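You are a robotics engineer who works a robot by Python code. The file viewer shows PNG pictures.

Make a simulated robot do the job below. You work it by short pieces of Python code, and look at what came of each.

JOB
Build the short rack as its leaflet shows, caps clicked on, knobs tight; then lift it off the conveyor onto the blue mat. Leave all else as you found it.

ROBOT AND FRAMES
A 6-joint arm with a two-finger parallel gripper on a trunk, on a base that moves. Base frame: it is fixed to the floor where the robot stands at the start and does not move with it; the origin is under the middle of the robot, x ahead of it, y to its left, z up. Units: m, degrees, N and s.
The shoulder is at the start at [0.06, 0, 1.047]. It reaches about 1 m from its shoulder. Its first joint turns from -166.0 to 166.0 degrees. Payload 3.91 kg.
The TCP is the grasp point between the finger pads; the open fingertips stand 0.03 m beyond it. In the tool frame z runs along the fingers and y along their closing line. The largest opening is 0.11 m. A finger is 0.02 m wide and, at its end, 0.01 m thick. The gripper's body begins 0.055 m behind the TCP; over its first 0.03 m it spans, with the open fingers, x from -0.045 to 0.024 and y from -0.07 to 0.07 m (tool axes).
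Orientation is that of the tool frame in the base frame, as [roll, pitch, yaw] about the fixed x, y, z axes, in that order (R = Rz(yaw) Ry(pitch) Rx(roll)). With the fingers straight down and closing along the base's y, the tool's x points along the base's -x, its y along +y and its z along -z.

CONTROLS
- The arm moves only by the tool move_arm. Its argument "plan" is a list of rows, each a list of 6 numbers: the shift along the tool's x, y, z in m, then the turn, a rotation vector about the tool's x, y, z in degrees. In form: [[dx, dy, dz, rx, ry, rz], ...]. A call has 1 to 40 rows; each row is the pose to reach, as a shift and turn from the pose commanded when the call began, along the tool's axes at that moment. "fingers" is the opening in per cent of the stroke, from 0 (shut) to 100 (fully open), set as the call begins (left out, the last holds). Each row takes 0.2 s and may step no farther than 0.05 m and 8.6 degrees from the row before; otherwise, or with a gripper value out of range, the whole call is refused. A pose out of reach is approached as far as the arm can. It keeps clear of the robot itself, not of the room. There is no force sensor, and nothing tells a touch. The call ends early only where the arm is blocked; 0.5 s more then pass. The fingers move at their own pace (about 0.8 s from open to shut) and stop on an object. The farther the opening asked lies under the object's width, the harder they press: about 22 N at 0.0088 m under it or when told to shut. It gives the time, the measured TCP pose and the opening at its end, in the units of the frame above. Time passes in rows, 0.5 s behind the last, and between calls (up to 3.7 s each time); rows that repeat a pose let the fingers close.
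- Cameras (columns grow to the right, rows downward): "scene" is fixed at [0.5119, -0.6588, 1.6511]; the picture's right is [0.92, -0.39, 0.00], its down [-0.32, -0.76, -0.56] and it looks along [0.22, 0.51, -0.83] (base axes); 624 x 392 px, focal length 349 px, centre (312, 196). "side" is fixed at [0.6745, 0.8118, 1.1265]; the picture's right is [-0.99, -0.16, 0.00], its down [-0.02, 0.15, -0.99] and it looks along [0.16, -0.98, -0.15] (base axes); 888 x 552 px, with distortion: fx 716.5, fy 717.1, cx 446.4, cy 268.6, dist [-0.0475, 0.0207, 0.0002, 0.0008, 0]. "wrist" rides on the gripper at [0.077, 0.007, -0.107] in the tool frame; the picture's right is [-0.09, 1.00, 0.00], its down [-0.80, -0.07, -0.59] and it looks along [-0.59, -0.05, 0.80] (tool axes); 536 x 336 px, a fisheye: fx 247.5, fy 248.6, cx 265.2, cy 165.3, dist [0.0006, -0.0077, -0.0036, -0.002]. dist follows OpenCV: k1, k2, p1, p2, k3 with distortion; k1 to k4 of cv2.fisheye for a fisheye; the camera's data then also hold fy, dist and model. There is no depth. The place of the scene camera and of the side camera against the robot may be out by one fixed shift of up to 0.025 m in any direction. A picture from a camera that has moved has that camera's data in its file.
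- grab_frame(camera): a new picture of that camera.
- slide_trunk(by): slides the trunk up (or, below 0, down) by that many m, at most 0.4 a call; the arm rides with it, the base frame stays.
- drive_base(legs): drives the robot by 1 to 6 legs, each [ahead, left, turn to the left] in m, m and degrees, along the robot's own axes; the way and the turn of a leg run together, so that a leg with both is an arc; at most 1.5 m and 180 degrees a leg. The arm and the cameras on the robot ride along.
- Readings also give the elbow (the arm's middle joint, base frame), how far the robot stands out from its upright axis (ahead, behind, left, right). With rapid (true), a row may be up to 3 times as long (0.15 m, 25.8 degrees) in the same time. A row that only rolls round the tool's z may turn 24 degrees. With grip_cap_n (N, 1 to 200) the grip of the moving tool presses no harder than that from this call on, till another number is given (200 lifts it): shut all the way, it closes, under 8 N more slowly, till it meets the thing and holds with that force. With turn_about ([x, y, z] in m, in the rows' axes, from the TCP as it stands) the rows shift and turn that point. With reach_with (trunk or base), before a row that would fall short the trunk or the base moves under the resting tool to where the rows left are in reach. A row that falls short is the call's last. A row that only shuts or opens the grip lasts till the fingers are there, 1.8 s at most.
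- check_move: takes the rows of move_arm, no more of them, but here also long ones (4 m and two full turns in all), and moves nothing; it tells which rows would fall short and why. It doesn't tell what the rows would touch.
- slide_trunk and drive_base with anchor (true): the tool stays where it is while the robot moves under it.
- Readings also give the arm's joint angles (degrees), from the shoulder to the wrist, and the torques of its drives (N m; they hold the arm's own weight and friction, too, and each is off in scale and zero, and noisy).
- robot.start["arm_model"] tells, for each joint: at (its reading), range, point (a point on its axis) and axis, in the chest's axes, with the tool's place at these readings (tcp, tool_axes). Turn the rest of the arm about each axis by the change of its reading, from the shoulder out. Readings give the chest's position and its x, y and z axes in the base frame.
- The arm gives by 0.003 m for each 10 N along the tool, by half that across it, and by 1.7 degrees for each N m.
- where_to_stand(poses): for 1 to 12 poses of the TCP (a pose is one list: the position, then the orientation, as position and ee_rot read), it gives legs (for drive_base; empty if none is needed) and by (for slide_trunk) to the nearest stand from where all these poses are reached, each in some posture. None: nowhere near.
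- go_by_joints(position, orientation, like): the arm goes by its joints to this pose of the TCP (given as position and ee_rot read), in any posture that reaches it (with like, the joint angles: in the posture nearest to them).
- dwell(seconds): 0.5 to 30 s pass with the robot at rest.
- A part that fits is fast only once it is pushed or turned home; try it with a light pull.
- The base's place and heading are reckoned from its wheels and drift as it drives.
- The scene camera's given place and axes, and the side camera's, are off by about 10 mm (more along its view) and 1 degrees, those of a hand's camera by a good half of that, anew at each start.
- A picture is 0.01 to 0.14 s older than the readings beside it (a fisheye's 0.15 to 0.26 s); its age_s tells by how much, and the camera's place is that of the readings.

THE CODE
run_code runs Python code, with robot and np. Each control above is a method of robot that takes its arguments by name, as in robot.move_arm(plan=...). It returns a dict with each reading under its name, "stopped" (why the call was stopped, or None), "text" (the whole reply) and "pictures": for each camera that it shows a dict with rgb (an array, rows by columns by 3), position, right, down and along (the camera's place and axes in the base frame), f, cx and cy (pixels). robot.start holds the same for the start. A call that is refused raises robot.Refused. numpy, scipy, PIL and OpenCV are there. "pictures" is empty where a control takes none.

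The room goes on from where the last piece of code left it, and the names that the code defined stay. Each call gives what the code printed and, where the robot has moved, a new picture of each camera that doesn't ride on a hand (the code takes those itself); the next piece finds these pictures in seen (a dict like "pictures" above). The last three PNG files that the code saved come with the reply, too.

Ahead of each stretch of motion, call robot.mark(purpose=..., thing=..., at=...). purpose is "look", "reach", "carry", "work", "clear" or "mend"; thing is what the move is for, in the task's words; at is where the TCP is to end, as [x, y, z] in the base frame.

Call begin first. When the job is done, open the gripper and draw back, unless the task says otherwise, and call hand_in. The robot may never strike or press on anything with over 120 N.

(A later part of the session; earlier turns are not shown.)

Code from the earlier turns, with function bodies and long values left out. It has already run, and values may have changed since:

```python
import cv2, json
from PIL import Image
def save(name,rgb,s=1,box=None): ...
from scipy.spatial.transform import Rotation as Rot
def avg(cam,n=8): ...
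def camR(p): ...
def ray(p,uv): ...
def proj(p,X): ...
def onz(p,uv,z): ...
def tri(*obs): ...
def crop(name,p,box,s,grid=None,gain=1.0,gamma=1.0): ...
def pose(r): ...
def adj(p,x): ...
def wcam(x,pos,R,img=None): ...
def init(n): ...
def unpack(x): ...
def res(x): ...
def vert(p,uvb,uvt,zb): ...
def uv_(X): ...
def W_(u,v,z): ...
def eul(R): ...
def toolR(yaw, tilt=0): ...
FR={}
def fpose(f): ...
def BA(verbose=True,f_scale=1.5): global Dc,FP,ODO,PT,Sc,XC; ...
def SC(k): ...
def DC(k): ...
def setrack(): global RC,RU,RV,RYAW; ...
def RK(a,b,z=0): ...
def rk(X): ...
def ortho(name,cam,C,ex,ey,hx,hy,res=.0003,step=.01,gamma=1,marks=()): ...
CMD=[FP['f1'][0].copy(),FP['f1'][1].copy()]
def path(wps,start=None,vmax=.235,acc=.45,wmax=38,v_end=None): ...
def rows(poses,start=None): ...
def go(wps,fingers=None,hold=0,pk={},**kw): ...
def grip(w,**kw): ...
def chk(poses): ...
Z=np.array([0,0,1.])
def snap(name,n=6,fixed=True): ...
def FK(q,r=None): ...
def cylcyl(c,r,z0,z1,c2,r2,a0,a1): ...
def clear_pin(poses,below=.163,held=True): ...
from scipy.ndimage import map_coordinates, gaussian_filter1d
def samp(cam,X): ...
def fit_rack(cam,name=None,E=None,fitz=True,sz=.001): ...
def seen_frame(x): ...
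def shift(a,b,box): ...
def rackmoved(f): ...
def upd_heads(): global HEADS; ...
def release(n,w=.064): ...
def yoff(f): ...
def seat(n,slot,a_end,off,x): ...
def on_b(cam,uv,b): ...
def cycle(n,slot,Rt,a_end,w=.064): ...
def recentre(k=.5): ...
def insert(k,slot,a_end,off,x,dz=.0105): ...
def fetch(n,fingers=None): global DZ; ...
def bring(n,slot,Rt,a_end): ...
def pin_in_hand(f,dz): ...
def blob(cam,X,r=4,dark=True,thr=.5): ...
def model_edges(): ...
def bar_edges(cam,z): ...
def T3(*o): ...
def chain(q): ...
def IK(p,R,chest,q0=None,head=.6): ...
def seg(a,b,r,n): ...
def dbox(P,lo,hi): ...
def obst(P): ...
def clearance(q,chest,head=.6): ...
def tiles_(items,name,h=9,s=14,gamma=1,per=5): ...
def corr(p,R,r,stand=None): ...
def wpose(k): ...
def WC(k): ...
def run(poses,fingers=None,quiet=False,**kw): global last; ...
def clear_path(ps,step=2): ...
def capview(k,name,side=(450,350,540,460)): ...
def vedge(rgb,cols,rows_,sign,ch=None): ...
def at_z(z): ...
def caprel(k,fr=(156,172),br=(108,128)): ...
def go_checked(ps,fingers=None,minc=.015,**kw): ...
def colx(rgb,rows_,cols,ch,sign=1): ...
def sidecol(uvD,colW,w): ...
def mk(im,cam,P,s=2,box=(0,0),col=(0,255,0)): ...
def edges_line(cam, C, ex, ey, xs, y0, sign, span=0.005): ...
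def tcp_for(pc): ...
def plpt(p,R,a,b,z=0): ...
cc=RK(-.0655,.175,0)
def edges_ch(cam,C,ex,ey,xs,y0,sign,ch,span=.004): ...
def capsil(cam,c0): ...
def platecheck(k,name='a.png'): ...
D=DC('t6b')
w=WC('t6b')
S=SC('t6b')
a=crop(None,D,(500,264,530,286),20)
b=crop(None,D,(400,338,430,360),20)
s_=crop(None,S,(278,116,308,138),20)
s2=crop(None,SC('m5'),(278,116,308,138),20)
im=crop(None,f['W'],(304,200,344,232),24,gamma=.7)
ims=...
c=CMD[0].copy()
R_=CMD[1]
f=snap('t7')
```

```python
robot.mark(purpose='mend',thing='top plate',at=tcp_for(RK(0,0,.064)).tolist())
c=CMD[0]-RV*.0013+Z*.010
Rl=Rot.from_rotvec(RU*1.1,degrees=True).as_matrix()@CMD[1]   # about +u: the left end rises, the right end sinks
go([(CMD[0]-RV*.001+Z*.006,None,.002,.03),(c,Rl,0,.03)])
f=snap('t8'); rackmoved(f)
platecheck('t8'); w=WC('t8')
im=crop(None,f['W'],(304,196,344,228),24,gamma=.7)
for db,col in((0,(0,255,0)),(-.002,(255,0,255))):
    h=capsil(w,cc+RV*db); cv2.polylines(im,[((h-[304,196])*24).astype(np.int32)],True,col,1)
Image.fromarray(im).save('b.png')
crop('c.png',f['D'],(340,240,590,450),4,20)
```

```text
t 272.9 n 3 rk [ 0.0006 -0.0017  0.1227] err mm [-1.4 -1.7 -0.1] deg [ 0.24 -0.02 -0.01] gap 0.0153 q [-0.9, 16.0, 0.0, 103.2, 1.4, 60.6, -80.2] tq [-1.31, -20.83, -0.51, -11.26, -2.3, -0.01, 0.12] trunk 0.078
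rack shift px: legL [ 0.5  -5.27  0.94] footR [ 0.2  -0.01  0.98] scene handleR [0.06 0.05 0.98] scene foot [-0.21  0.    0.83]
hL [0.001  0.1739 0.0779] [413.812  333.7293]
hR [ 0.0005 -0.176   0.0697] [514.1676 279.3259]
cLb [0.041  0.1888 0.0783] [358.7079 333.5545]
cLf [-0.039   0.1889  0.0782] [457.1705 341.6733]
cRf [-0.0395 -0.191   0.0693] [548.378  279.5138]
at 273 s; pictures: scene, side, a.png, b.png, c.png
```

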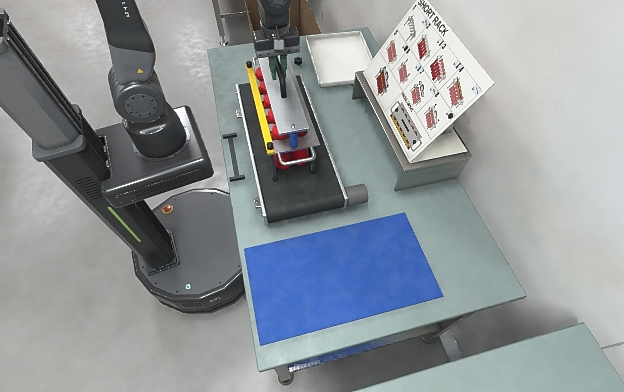

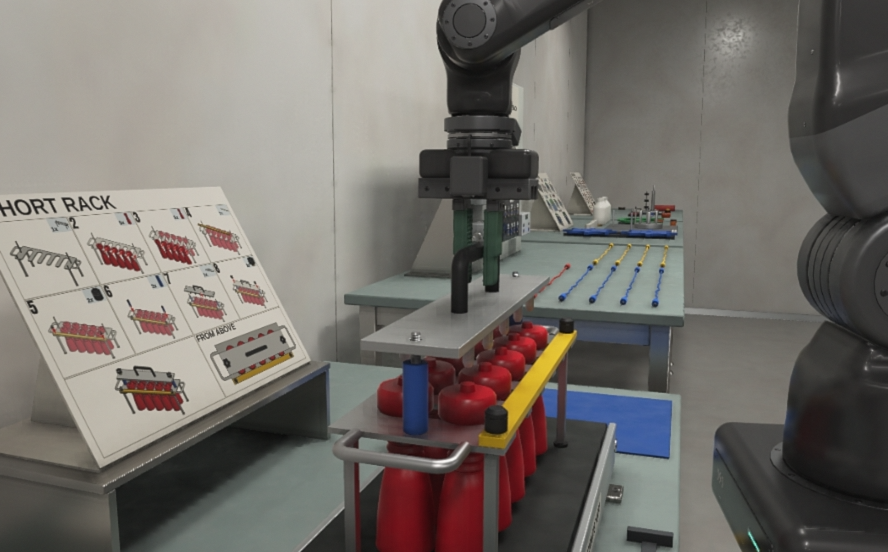

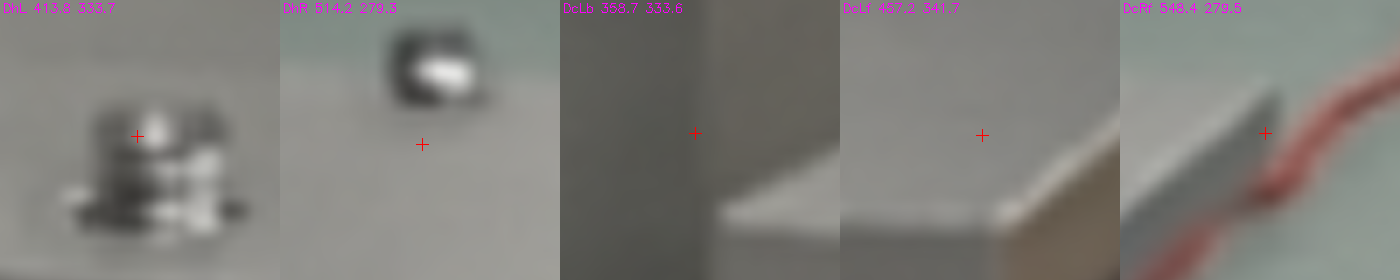

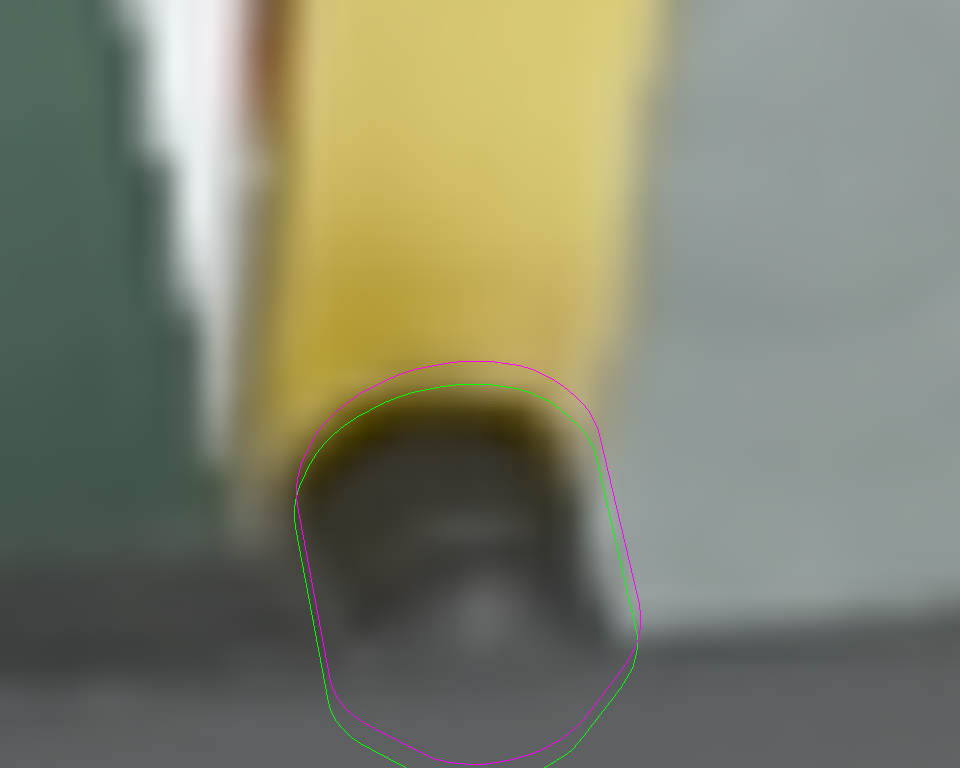

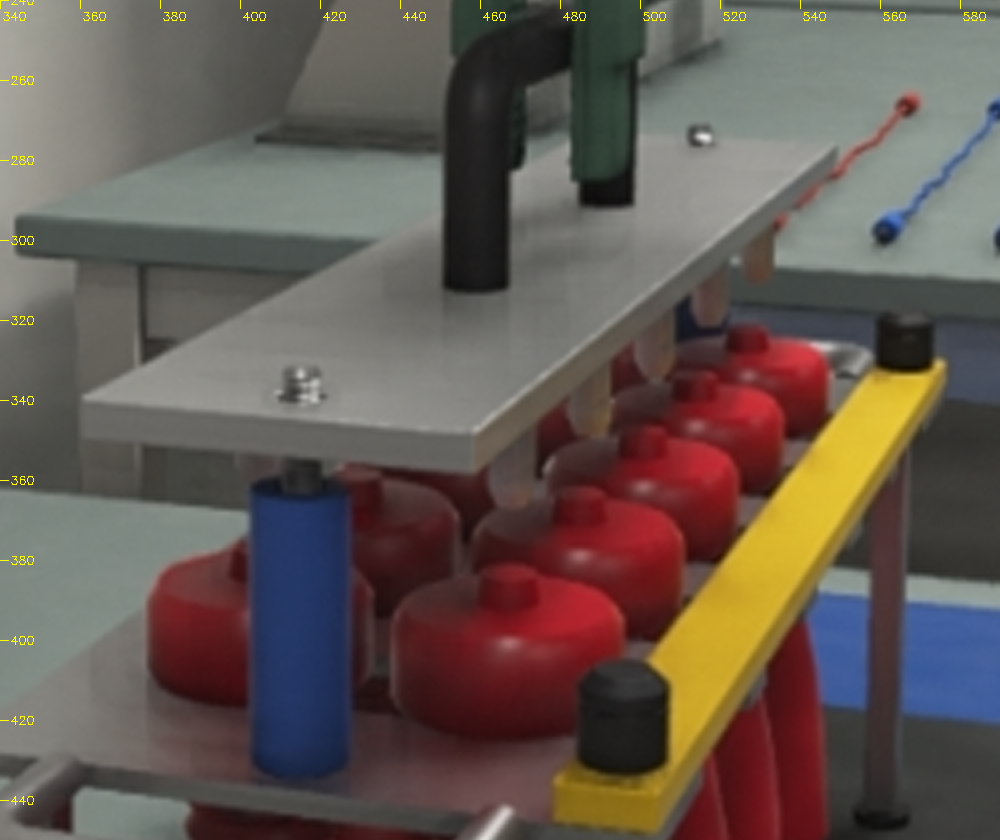

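```python
def rend(k):
    D=DC(k); S=SC(k); p,R=wpose(k); X=rk(plpt(p,R,-.19,.04))
    # right front corner: vertical edge of the side face gives a; lower edge of the side face gives z
    zs=[]
    best=None
    # height of right end from the far top edge against the table behind
    z0={'t3':.0951,'t4':.0892,'t5':.0815,'t6b':.0716,'t7':.0716,'t8':.0735}.get(k,X[2])
    xs=np.linspace(-.034,-.014,9); t=np.arange(-.004,.004,.0001)
    P=RK(0,-.19,z0)+xs[:,None,None]*RU+t[None,:,None]*Z; v,_=samp(D,P); g=(v[...,0]-v[...,1]).mean(0); d=-gaussian_filter1d(g,5,order=1); d[:10]=d[-10:]=0
    z=z0+t[d.argmax()]
    xs=np.linspace(-.034,.034,60); t=np.arange(-.006,.006,.0001)
    P=RK(0,-.19,z)+xs[:,None,None]*RU+t[None,:,None]*RV; v,_=samp(S,P); g=v[...,:2].mean(-1).mean(0); d=gaussian_filter1d(g,4,order=1); d[:10]=d[-10:]=0
    print(k,'z',round(z,4),'db scene',round(t[d.argmax()]*1e3,2),'reckoned',X.round(4))
for k in['t3','t4','t5','t6b','t7','t8']: rend(k)
for k in['m5','d2','t3','t8']:
    S=SC(k); xs=np.r_[np.linspace(-.036,-.02,20),np.linspace(.02,.036,20),np.linspace(.052,.066,10)]; t=np.arange(-.006,.006,.0001)
    P=RK(0,-.19,0)+xs[:,None,None]*RU+t[None,:,None]*RV; v,_=samp(S,P); g=v[...,:2].mean(-1).mean(0); d=gaussian_filter1d(g,4,order=1); d[:10]=d[-10:]=0
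    print('base edge',k,round(t[d.argmax()]*1e3,2))
for k in['t3','t4','t5','t6b','t8']:
    print(k,shift(FR['t3']['W'],FR[k]['W'],(236,34,272,60)))
ims=[crop(None,FR[k]['W'],(228,30,278,80),6) for k in['t2','t3','t5','t6b','t8']]
Image.fromarray(np.hstack(ims)).save('a.png')
```

```text
t3 z 0.095 db scene -1.3 reckoned [-0.043  -0.192   0.0948]
t4 z 0.0891 db scene -0.2 reckoned [-0.0389 -0.1903  0.0888]
t5 z 0.0812 db scene -0.4 reckoned [-0.0413 -0.1901  0.0811]
t6b z 0.0723 db scene -0.6 reckoned [-0.041  -0.19    0.0684]
t7 z 0.0727 db scene -0.9 reckoned [-0.0411 -0.19    0.0683]
t8 z 0.0741 db scene -1.1 reckoned [-0.0395 -0.191   0.0693]
base edge m5 0.7
base edge d2 0.6
base edge t3 0.8
base edge t8 0.8
t3 [0. 0. 1.]
t4 [-0.01 -0.02  1.  ]
t5 [-0.09  0.12  1.  ]
t6b [ 0.1  -1.49  1.  ]
t8 [-0.04 -1.6   1.  ]
at 273 s; pictures: a.png
```

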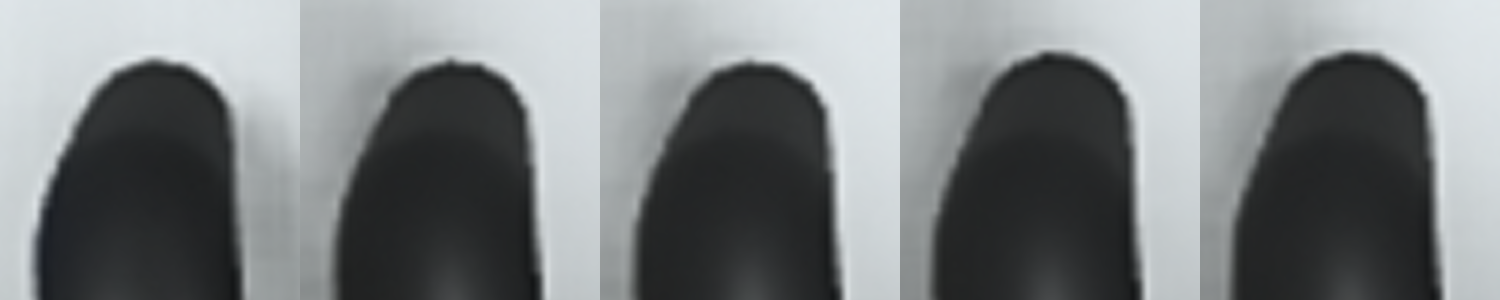

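```python
robot.mark(purpose='carry',thing='top plate',at=tcp_for(RK(0,0,.064)).tolist())
c=CMD[0]+RV*.0013; R_=CMD[1]
run([(c,R_),(c-Z*.0003,R_),(c-Z*.002,R_),(c-Z*.0045,R_),(c-Z*.007,R_),(c-Z*.009,R_)])
f=snap('t9'); rackmoved(f)
platecheck('t9')
crop('c.png',f['D'],(340,240,590,450),4,20)
```

```text
t 274.2 n 6 rk [ 0.0005 -0.001   0.1208] err mm [-1.6 -2.3  7. ] deg [ 0.09 -0.3  -0.02] gap 0.0153 q [-1.1, 16.2, 0.0, 103.4, 1.3, 59.8, -79.9] tq [-3.1, -9.38, -0.36, -2.6, 0.66, 0.1, 0.13] trunk 0.078
rack shift px: legL [ 0.47 -5.24  0.94] footR [0.2  0.   0.98] scene handleR [0.05 0.05 0.98] scene foot [-0.22 -0.    0.83]
hL [0.0004 0.1746 0.0763] [414.1863 335.9652]
hR [ 0.0004 -0.1753  0.0684] [514.1297 280.4239]
cLb [0.0404 0.1896 0.077 ] [359.0167 335.4661]
cLf [-0.0396  0.1896  0.0763] [457.6514 344.4136]
cRf [-0.0396 -0.1903  0.0677] [548.3454 280.8205]
at 274 s; pictures: scene, side, a.png, c.png
```

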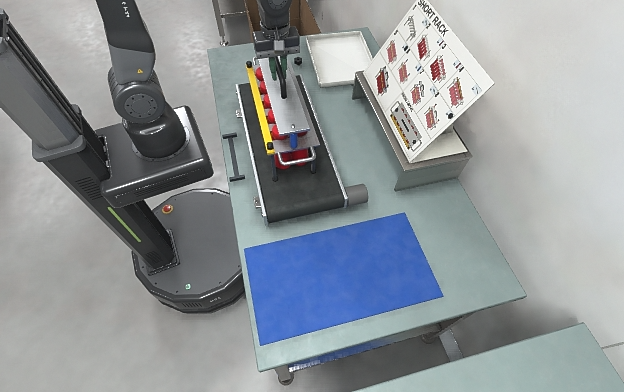

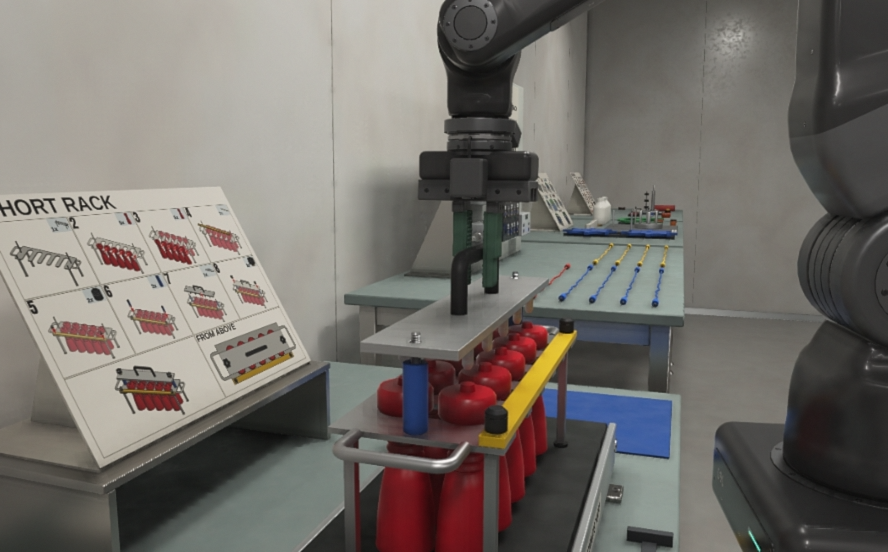

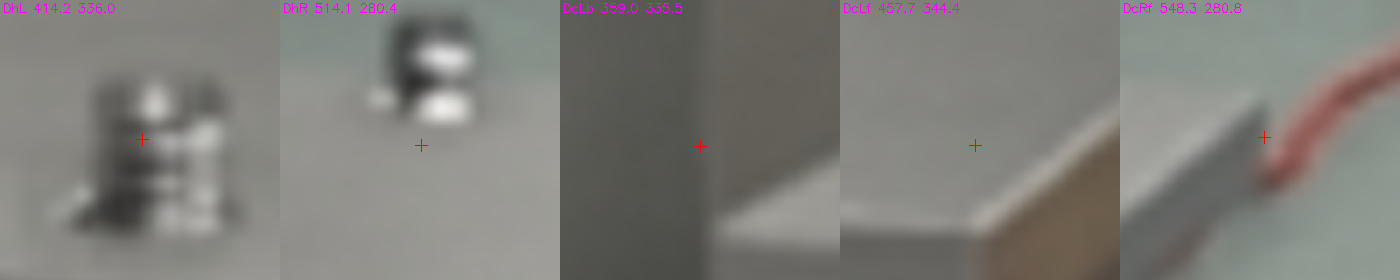

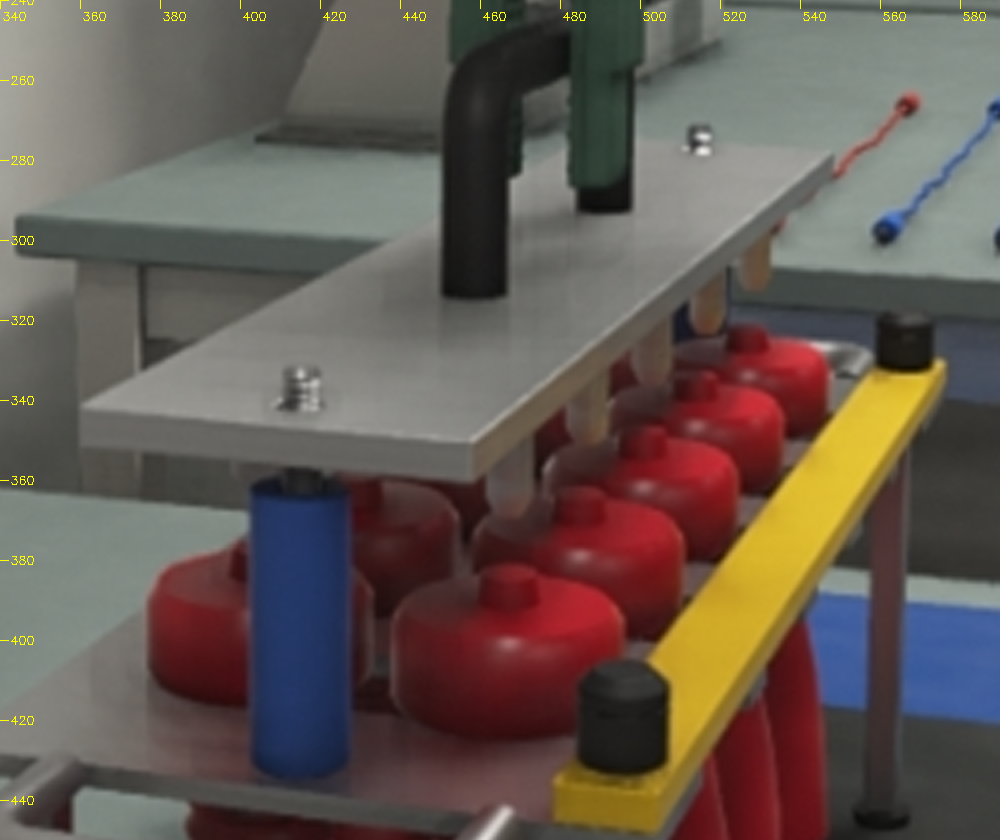

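```python
def rend2(k,z):
    S=SC(k); out=[]
    xs=np.linspace(-.034,.034,80); t=np.arange(-.012,.008,.0001)
    P=RK(0,-.19,z)+xs[:,None,None]*RU+t[None,:,None]*RV; v,_=samp(S,P); g=v[...,:2].mean(-1).mean(0); d=gaussian_filter1d(g,5,order=1); d[:10]=d[-10:]=0
    j=d.argmax(); wv=np.clip(d[j-15:j+16],0,None)**2; return (t[j-15:j+16]@wv/wv.sum())*1e3
def zend(k):
    # lower edge of the plate's front face near the right end, and of the left end face
    D=DC(k); p,R=wpose(k); X=rk(plpt(p,R,0,0)); z0=X[2]
    t=np.arange(-.016,.010,.0001); o=[]
    xs=np.linspace(-.186,-.165,12); P=RK(-.0405,0,z0)+xs[:,None,None]*RV+t[None,:,None]*Z; v,_=samp(D,P); g=v[...,0].mean(0); d=gaussian_filter1d(g,5,order=1); d[:10]=d[-10:]=0
    j=d[100:].argmax()+100; wv=np.clip(d[j-10:j+11],0,None)**2; o.append(z0+t[j-10:j+11]@wv/wv.sum())
    xs=np.linspace(-.034,.034,40); P=RK(0,.19,z0)+xs[:,None,None]*RU+t[None,:,None]*Z; v,_=samp(D,P); g=v[...,0].mean(0); d=gaussian_filter1d(g,5,order=1); d[:10]=d[-10:]=0
    j=d[100:].argmax()+100; wv=np.clip(d[j-10:j+11],0,None)**2; o.append(z0+t[j-10:j+11]@wv/wv.sum())
    return np.array(o)
for k,z in[('t3',.0951),('t4',.0892),('t5',.0813),('t6b',.0716),('t7',.0716),('t8',.0735),('t9',.0716)]:
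    print(k,z,zend(k).round(4),round(rend2(k,z),2))
for k in['t3','t4','t5','t6b','t7','t8','t9']:
    print(k,'R corner',shift(FR['t6b']['D'],FR[k]['D'],(520,272,546,290)) if k in('t7','t8','t9') else '', shift(FR['t6b']['S'],FR[k]['S'],(296,124,312,134)), shift(FR['t3']['W'],FR[k]['W'],(236,34,272,60)))
ims=[crop(None,DC(k),(506,266,556,290),12) for k in['t6b','t8','t9']]
ims2=[crop(None,DC(k),(392,330,442,354),12) for k in['t6b','t8','t9']]
Image.fromarray(np.hstack([np.vstack(ims),np.vstack(ims2)])).save('a.png')
w=WC('t9'); im=crop(None,FR['t9']['W'],(304,196,344,228),24,gamma=.7)
for db,col in((0,(0,255,0)),(-.002,(255,0,255))):
    h=capsil(w,cc+RV*db); cv2.polylines(im,[((h-[304,196])*24).astype(np.int32)],True,col,1)
Image.fromarray(im).save('b.png')
```

```text
t3 0.0951 [0.0924 0.097 ] -1.39
t4 0.0892 [0.0887 0.0908] -0.32
t5 0.0813 [0.0802 0.0833] -0.5
t6b 0.0716 [0.0708 0.0634] 0.09
t7 0.0716 [0.0708 0.0635] 0.1
t8 0.0735 [0.0732 0.0734] -0.5
t9 0.0716 [0.0718 0.0717] -0.59
t3 R corner  [-0.84 -5.95  0.96] [0. 0. 1.]
t4 R corner  [ 0.26 -4.75  0.93] [-0.01 -0.02  1.  ]
t5 R corner  [-0.54 -2.3   0.89] [-0.09  0.12  1.  ]
t6b R corner  [0. 0. 1.] [ 0.1  -1.49  1.  ]
t7 R corner [-0.03 -0.01  1.  ] [ 0.02 -0.01  1.  ] [ 0.07 -1.54  1.  ]
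t8 R corner [-1.01 -1.88  0.97] [-1.16 -0.05  0.91] [-0.04 -1.6   1.  ]
t9 R corner [-1.58 -0.3   0.97] [0.62 0.01 0.98] [ 0.02 -1.62  1.  ]
at 274 s; pictures: a.png, b.png
```

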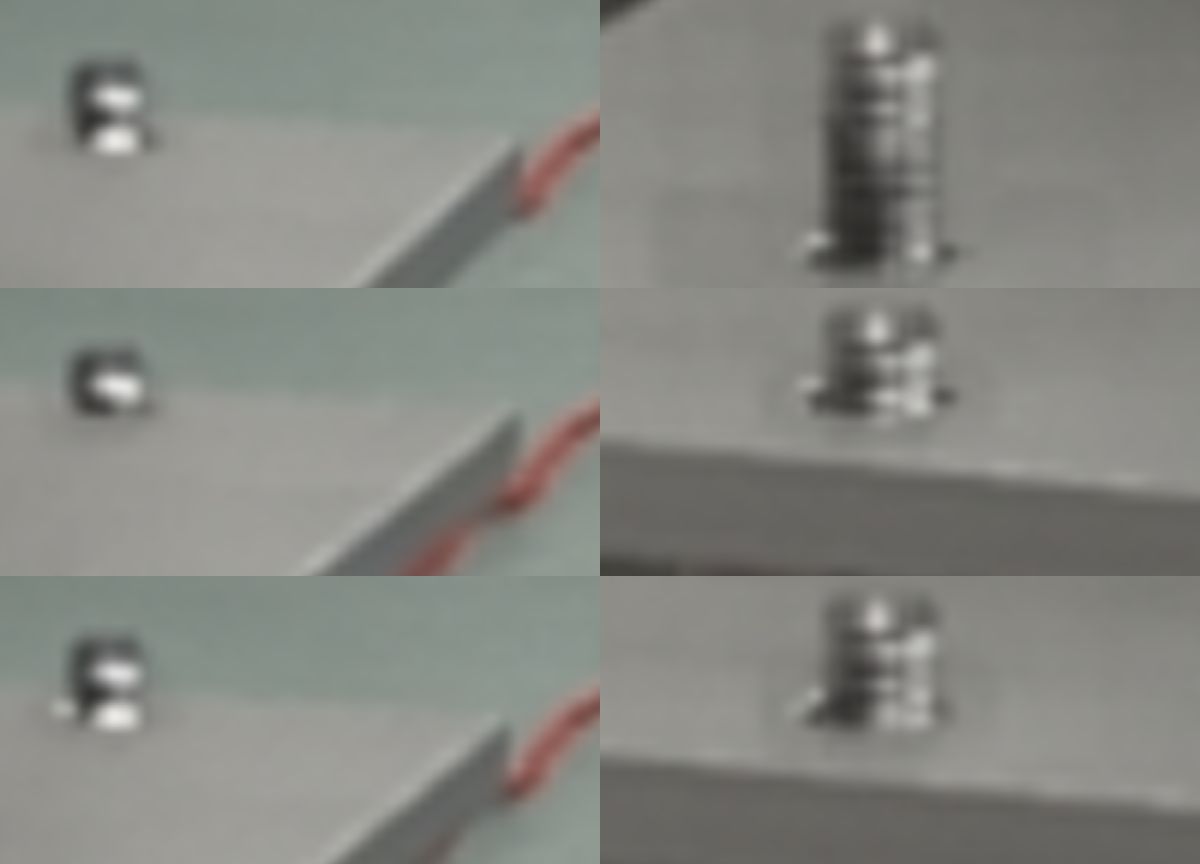

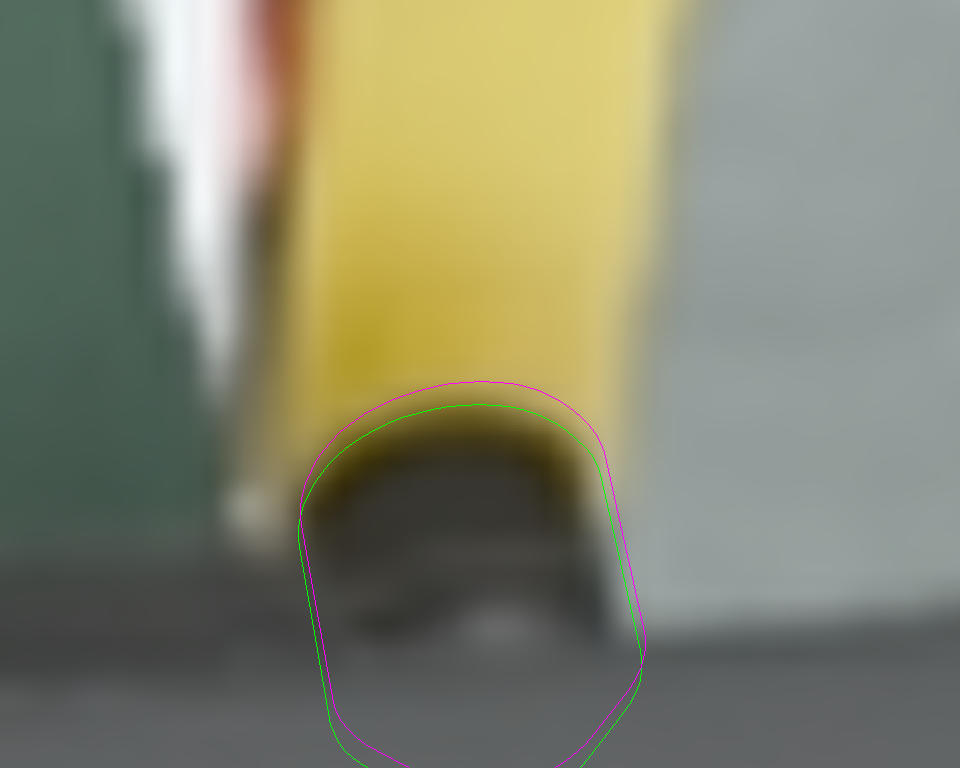

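```python
robot.mark(purpose='mend',thing='top plate',at=tcp_for(RK(0,0,.064)).tolist())
c=CMD[0].copy(); R_=CMD[1]; sh=-RU*.0009+RV*.001
run([(c+Z*.004,R_),(c+Z*.008+sh*.3,R_),(c+Z*.0105+sh,R_),(c+Z*.0105+sh,R_),(c+Z*.009+sh,R_)])
def pstate(k,n=10):
    f=snap(k,n=n); z=zend(k); D=DC(k); print('z R,L',z.round(4),'db scene',round(rend2(k,z[0]),2))
    # corners: vertical edges of the end faces
    t=np.arange(-.004,.004,.00005); zs=np.linspace(-.0062,-.0018,8)
    v,_=samp(D,RK(-.04,.19,z[1])+zs[:,None,None]*Z+t[None,:,None]*RU); g=(v[...,2]-v[...,0]).mean(0); d=gaussian_filter1d(g,8,order=1); d[:20]=d[-20:]=0; aL=t[d.argmax()]
    v,_=samp(D,RK(-.04,-.19,z[0])+zs[:,None,None]*Z+t[None,:,None]*RU); g=v[...,1].mean(0); d=-gaussian_filter1d(g,8,order=1); d[:20]=d[-20:]=0; aR=t[d.argmax()]
    print('a L,R mm',round(aL*1e3,2),round(aR*1e3,2))
    return f
def pstate_old(k):
    z=zend(k); D=DC(k); t=np.arange(-.004,.004,.00005); zs=np.linspace(-.0062,-.0018,8)
    v,_=samp(D,RK(-.04,.19,z[1])+zs[:,None,None]*Z+t[None,:,None]*RU); g=(v[...,2]-v[...,0]).mean(0); d=gaussian_filter1d(g,8,order=1); d[:20]=d[-20:]=0; aL=t[d.argmax()]
    v,_=samp(D,RK(-.04,-.19,z[0])+zs[:,None,None]*Z+t[None,:,None]*RU); g=v[...,1].mean(0); d=-gaussian_filter1d(g,8,order=1); d[:20]=d[-20:]=0; aR=t[d.argmax()]
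    print(k,z.round(4),'a L,R mm',round(aL*1e3,2),round(aR*1e3,2),'db',round(rend2(k,z[0]),2))
f=pstate('t10'); rackmoved(f)
for k in['t5','t6b','t8','t9']: pstate_old(k)
ks=['t6b','t8','t9','t10']
Image.fromarray(np.hstack([np.vstack([crop(None,DC(k),(506,266,556,290),12) for k in ks]),np.vstack([crop(None,DC(k),(392,330,442,354),12) for k in ks])])).save('a.png')
```

```text
t 275.5 n 5 rk [-0.0014 -0.0005  0.1233] err mm [-2.7 -2.6  0.5] deg [ 0.12 -0.11 -0.11] gap 0.0153 q [-1.5, 15.7, 0.0, 103.4, 1.2, 60.6, -79.5] tq [-2.03, -20.33, -0.5, -10.79, -1.32, 0.22, 0.31] trunk 0.078
z R,L [0.0739 0.0724] db scene 2.42
a L,R mm -1.0 -0.85
rack shift px: legL [ 0.46 -4.97  0.94] footR [ 0.21 -0.02  0.98] scene handleR [0.05 0.04 0.98] scene foot [-0.17 -0.03  0.83]
t5 [0.0802 0.0833] a L,R mm -0.15 -0.9 db 0.53
t6b [0.0708 0.0634] a L,R mm -0.45 -3.0 db 0.83
t8 [0.0732 0.0734] a L,R mm -0.4 -0.3 db -0.2
t9 [0.0718 0.0717] a L,R mm -0.1 0.25 db -0.79
at 276 s; pictures: scene, side, a.png
```

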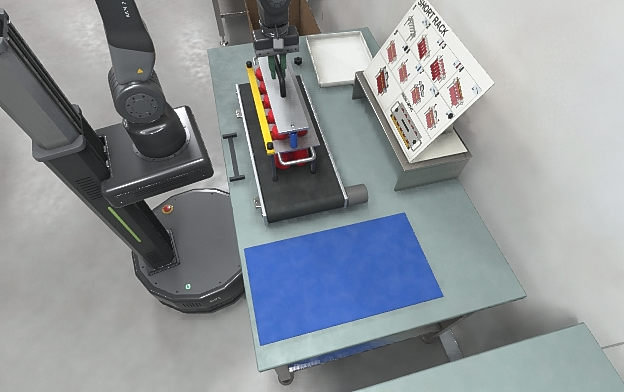

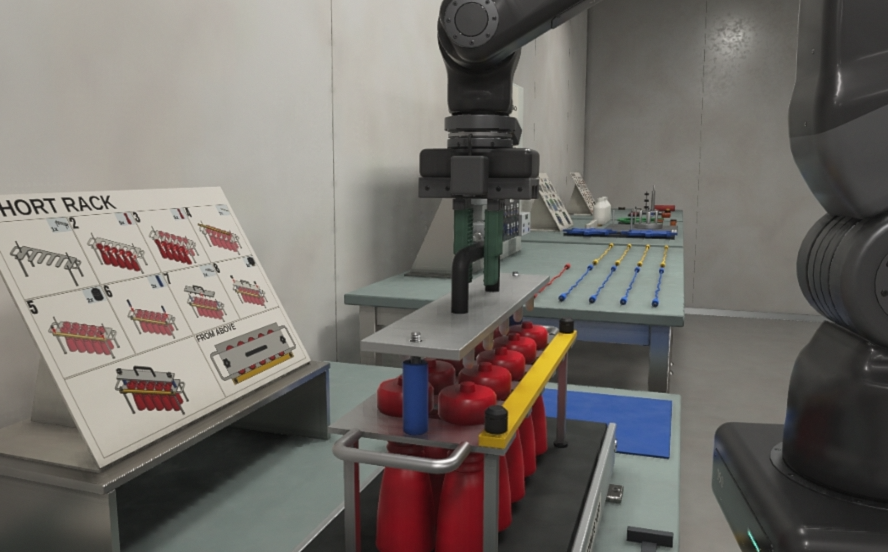

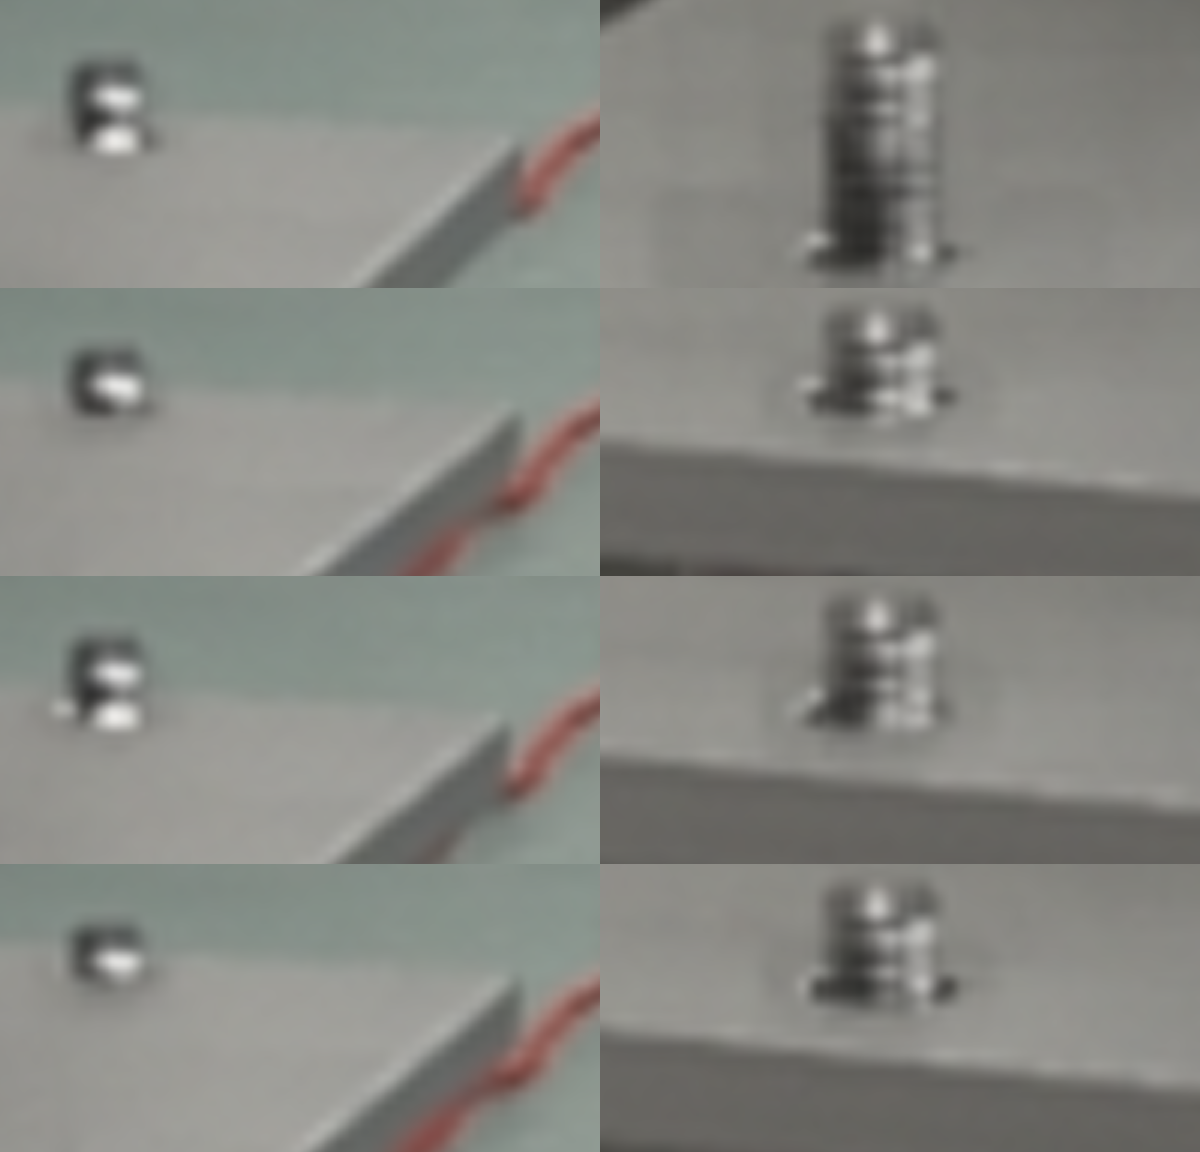

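```python
def zR(k,z0):
    D=DC(k); xs=np.linspace(-.036,-.010,40); t=np.arange(-.005,.005,.0001)
    v,_=samp(D,RK(0,-.19,z0)+xs[:,None,None]*RU+t[None,:,None]*Z); g=(v[...,0]-v[...,1]*.9).mean(0); lo,hi=g[-15:].mean(),g[:15].mean()
    return z0+t[0]+((g-lo)/(hi-lo)).sum()*.0001
def dbS(k,z):
    S=SC(k); xs=np.r_[np.linspace(-.034,-.012,40),np.linspace(.012,.034,40)]; t=np.arange(-.012,.010,.0001)
    v,_=samp(S,RK(0,-.19,z)+xs[:,None,None]*RU+t[None,:,None]*RV); g=v[...,1].mean(0); d=gaussian_filter1d(g,5,order=1); d[:10]=d[-10:]=0
    j=d.argmax(); wv=np.clip(d[j-20:j+21],0,None)**2; return (t[j-20:j+21]@wv/wv.sum())*1e3
for k,z0 in[('t3',.095),('t4',.089),('t5',.081),('t6b',.072),('t7',.072),('t8',.074),('t9',.072),('t10',.075)]:
    z=zR(k,z0); print(k,round(z,4),round(dbS(k,z),2))
def capedge(k):
    w=WC(k); t=np.arange(-.02,.002,.0001); xs=np.linspace(-.002,.002,5)
    v,_=samp(w,cc+Z*.009+xs[:,None,None]*RU+t[None,:,None]*RV); g=v[...,0].mean(0); d=-gaussian_filter1d(g,5,order=1); j=d.argmax(); wv=np.clip(d[max(j-20,0):j+21],0,None)**2
    e=(t[max(j-20,0):j+21]@wv/wv.sum())+.009
    p,R=wpose(k); sft=shift(FR['t3']['W'],FR[k]['W'],(236,34,272,60))[1]*.00064
    return e*1e3,(rk(plpt(p,R,0,0))[1]+sft-e)*1e3
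for k in['t3','t4','t5','t6b','t7','t8','t9','t10']: print(k,np.round(capedge(k),2))
```

```text
t3 0.0951 -1.33
t4 0.089 -0.31
t5 0.0811 -0.34
t6b 0.0725 -0.69
t7 0.0725 -0.7
t8 0.0742 -1.15
t9 0.0722 -1.26
t10 0.0752 1.17
t3 [-2.72  0.57]
t4 [-0.67  0.58]
t5 [-1.6   1.49]
t6b [-0.86 -0.22]
t7 [-0.75 -0.34]
t8 [ 0.22 -2.32]
t9 [-1.03 -0.39]
t10 [-1.35  1.5 ]
at 276 s; pictures: none, as the robot has not moved
```

```python
c=CMD[0]+RU*.0004-RV*.0011; R_=CMD[1]
run([(c,R_),(c,R_)])
def pst(k,z0):
    f=snap(k,n=10); z=zR(k,z0); z=zR(k,z); db=dbS(k,z); zl=zend(k)[1]; D=DC(k)
    t=np.arange(-.004,.004,.00005); zs=np.linspace(-.0062,-.0018,8)
    v,_=samp(D,RK(-.04,.19,zl)+zs[:,None,None]*Z+t[None,:,None]*RU); g=(v[...,2]-v[...,0]).mean(0); d=gaussian_filter1d(g,8,order=1); d[:20]=d[-20:]=0; aL=t[d.argmax()]*1e3
    v,_=samp(D,RK(-.04,-.19,z-.0007)+zs[:,None,None]*Z+t[None,:,None]*RU); g=v[...,1].mean(0); d=-gaussian_filter1d(g,8,order=1); d[:20]=d[-20:]=0; aR=t[d.argmax()]*1e3
    print(k,'z R,L',round(z-.0006,4),round(zl,4),'db',round(db,2),'da L,R',round(aL-.3*db+.6,2),round(aR-.18*db+.6,2)); return f
f=pst('t11',.075)
ks=['t8','t10','t11']
Image.fromarray(np.hstack([np.vstack([crop(None,DC(k),(506,266,556,290),12) for k in ks]),np.vstack([crop(None,DC(k),(392,330,442,354),12) for k in ks])])).save('a.png')
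```

```text
t 276.0 n 2 rk [-0.0007  0.0001  0.123 ] err mm [-2.1 -1.   0.2] deg [ 0.12 -0.11 -0.01] gap 0.0153 q [-1.2, 15.8, 0.0, 103.3, 1.4, 60.7, -79.8] tq [-1.47, -20.59, -0.54, -11.36, -1.69, 0.1, 0.13] trunk 0.078
t11 z R,L 0.0745 0.0727 db 0.77 da L,R -0.23 0.36
at 276 s; pictures: scene, side, a.png
```

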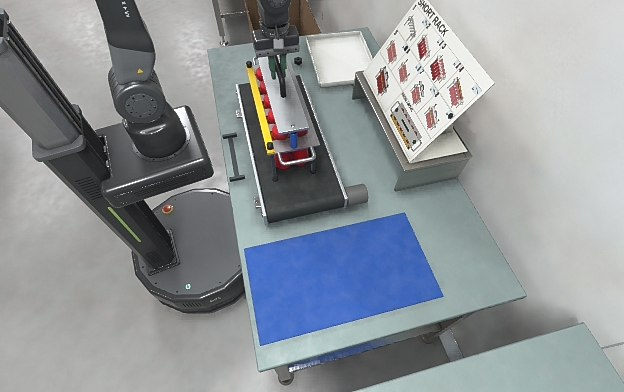

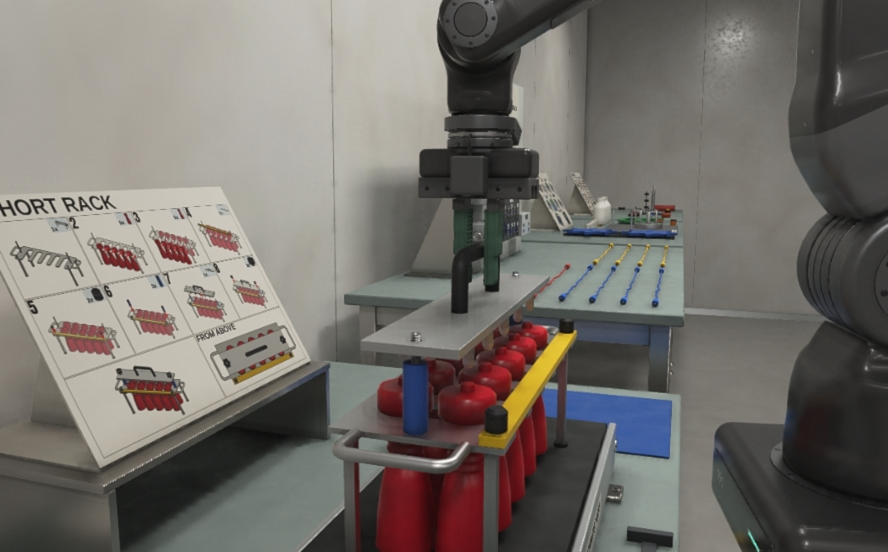

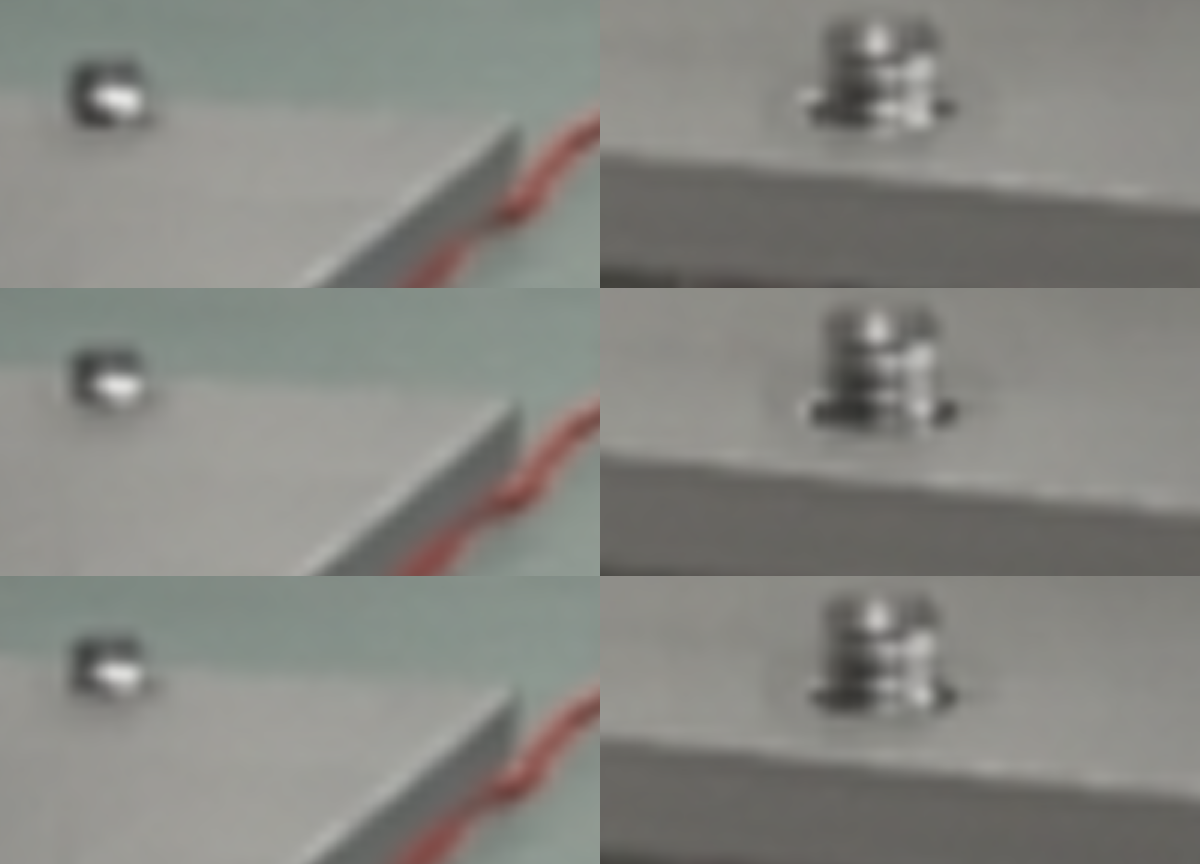

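```python
robot.mark(purpose='carry',thing='top plate',at=tcp_for(RK(0,0,.064)).tolist())
c=CMD[0].copy(); R_=CMD[1]
run([(c-Z*z*1e-3-RV*b*1e-3-RU*.0001,R_) for z,b in[(.5,.4),(1.4,.5),(2.4,.55),(3.5,.6),(4.8,.6)]])
f=pst('t12',.070); rackmoved(f)
crop('c.png',f['D'],(340,240,590,450),4,20)
```

```text
t 277.3 n 5 rk [-0.0001 -0.0006  0.1183] err mm [-1.4 -1.2  0.3] deg [-0.16  0.04 -0.01] gap 0.0153 q [-1.4, 16.2, 0.0, 103.8, 0.9, 59.7, -79.4] tq [-1.72, -20.46, -0.56, -10.0, -1.6, 0.02, 0.13] trunk 0.078
t12 z R,L 0.0716 0.0666 db -0.97 da L,R -0.31 -0.33
rack shift px: legL [ 0.5  -5.24  0.94] footR [0.19 0.01 0.98] scene handleR [0.06 0.05 0.98] scene foot [-0.21 -0.04  0.84]
at 277 s; pictures: scene, side, c.png
```

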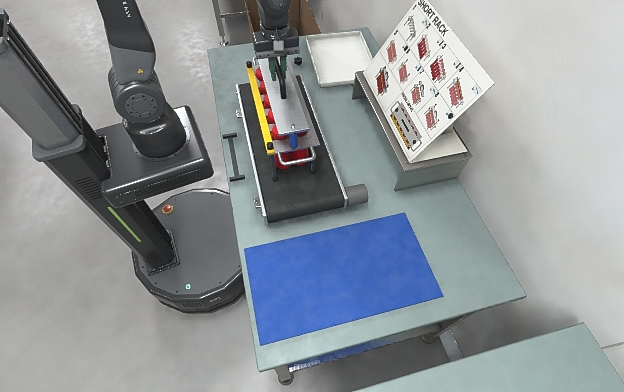

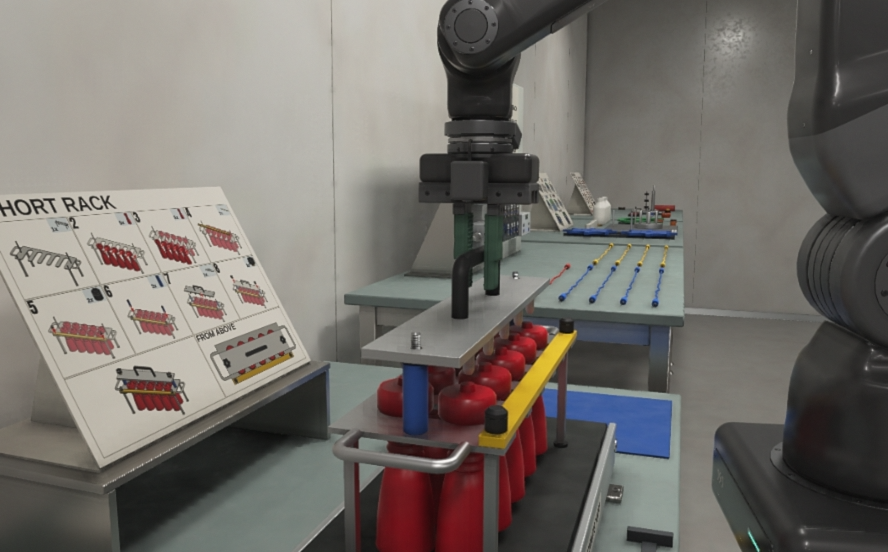

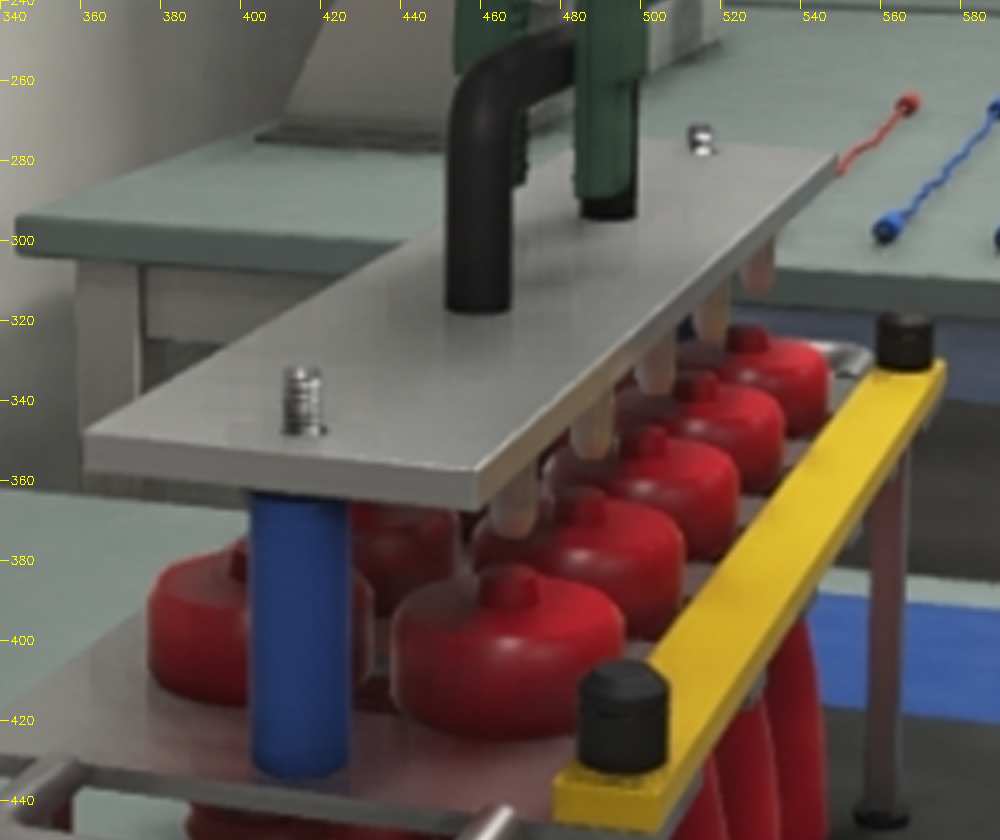

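```python
c=CMD[0].copy(); R_=CMD[1]
run([(c-Z*z*1e-3+RV*b*1e-3+RU*.0002,Rot.from_rotvec(RU*a,degrees=True).as_matrix()@R_) for z,b,a in[(0,.6,0),(.2,1.1,.05),(.4,1.5,.1),(.7,1.7,.2),(1,1.7,.3)]])
f=pst('t13',.069); rackmoved(f)
crop('c.png',f['D'],(340,240,590,450),4,20)
```

```text
t 278.5 n 5 rk [-0.0001  0.0005  0.1159] err mm [-1.8 -1.8 -1.1] deg [-0.16  0.04 -0.11] gap 0.0153 q [-1.2, 16.5, 0.0, 103.7, 1.4, 59.6, -79.8] tq [-2.45, -21.2, -0.52, -11.26, -1.75, -0.11, 0.21] trunk 0.078
t13 z R,L 0.0693 0.0658 db -0.1 da L,R 0.73 -2.38
rack shift px: legL [ 0.47 -5.04  0.94] footR [ 0.2  -0.02  0.98] scene handleR [0.06 0.04 0.98] scene foot [-0.21 -0.04  0.83]
at 278 s; pictures: scene, side, c.png
```

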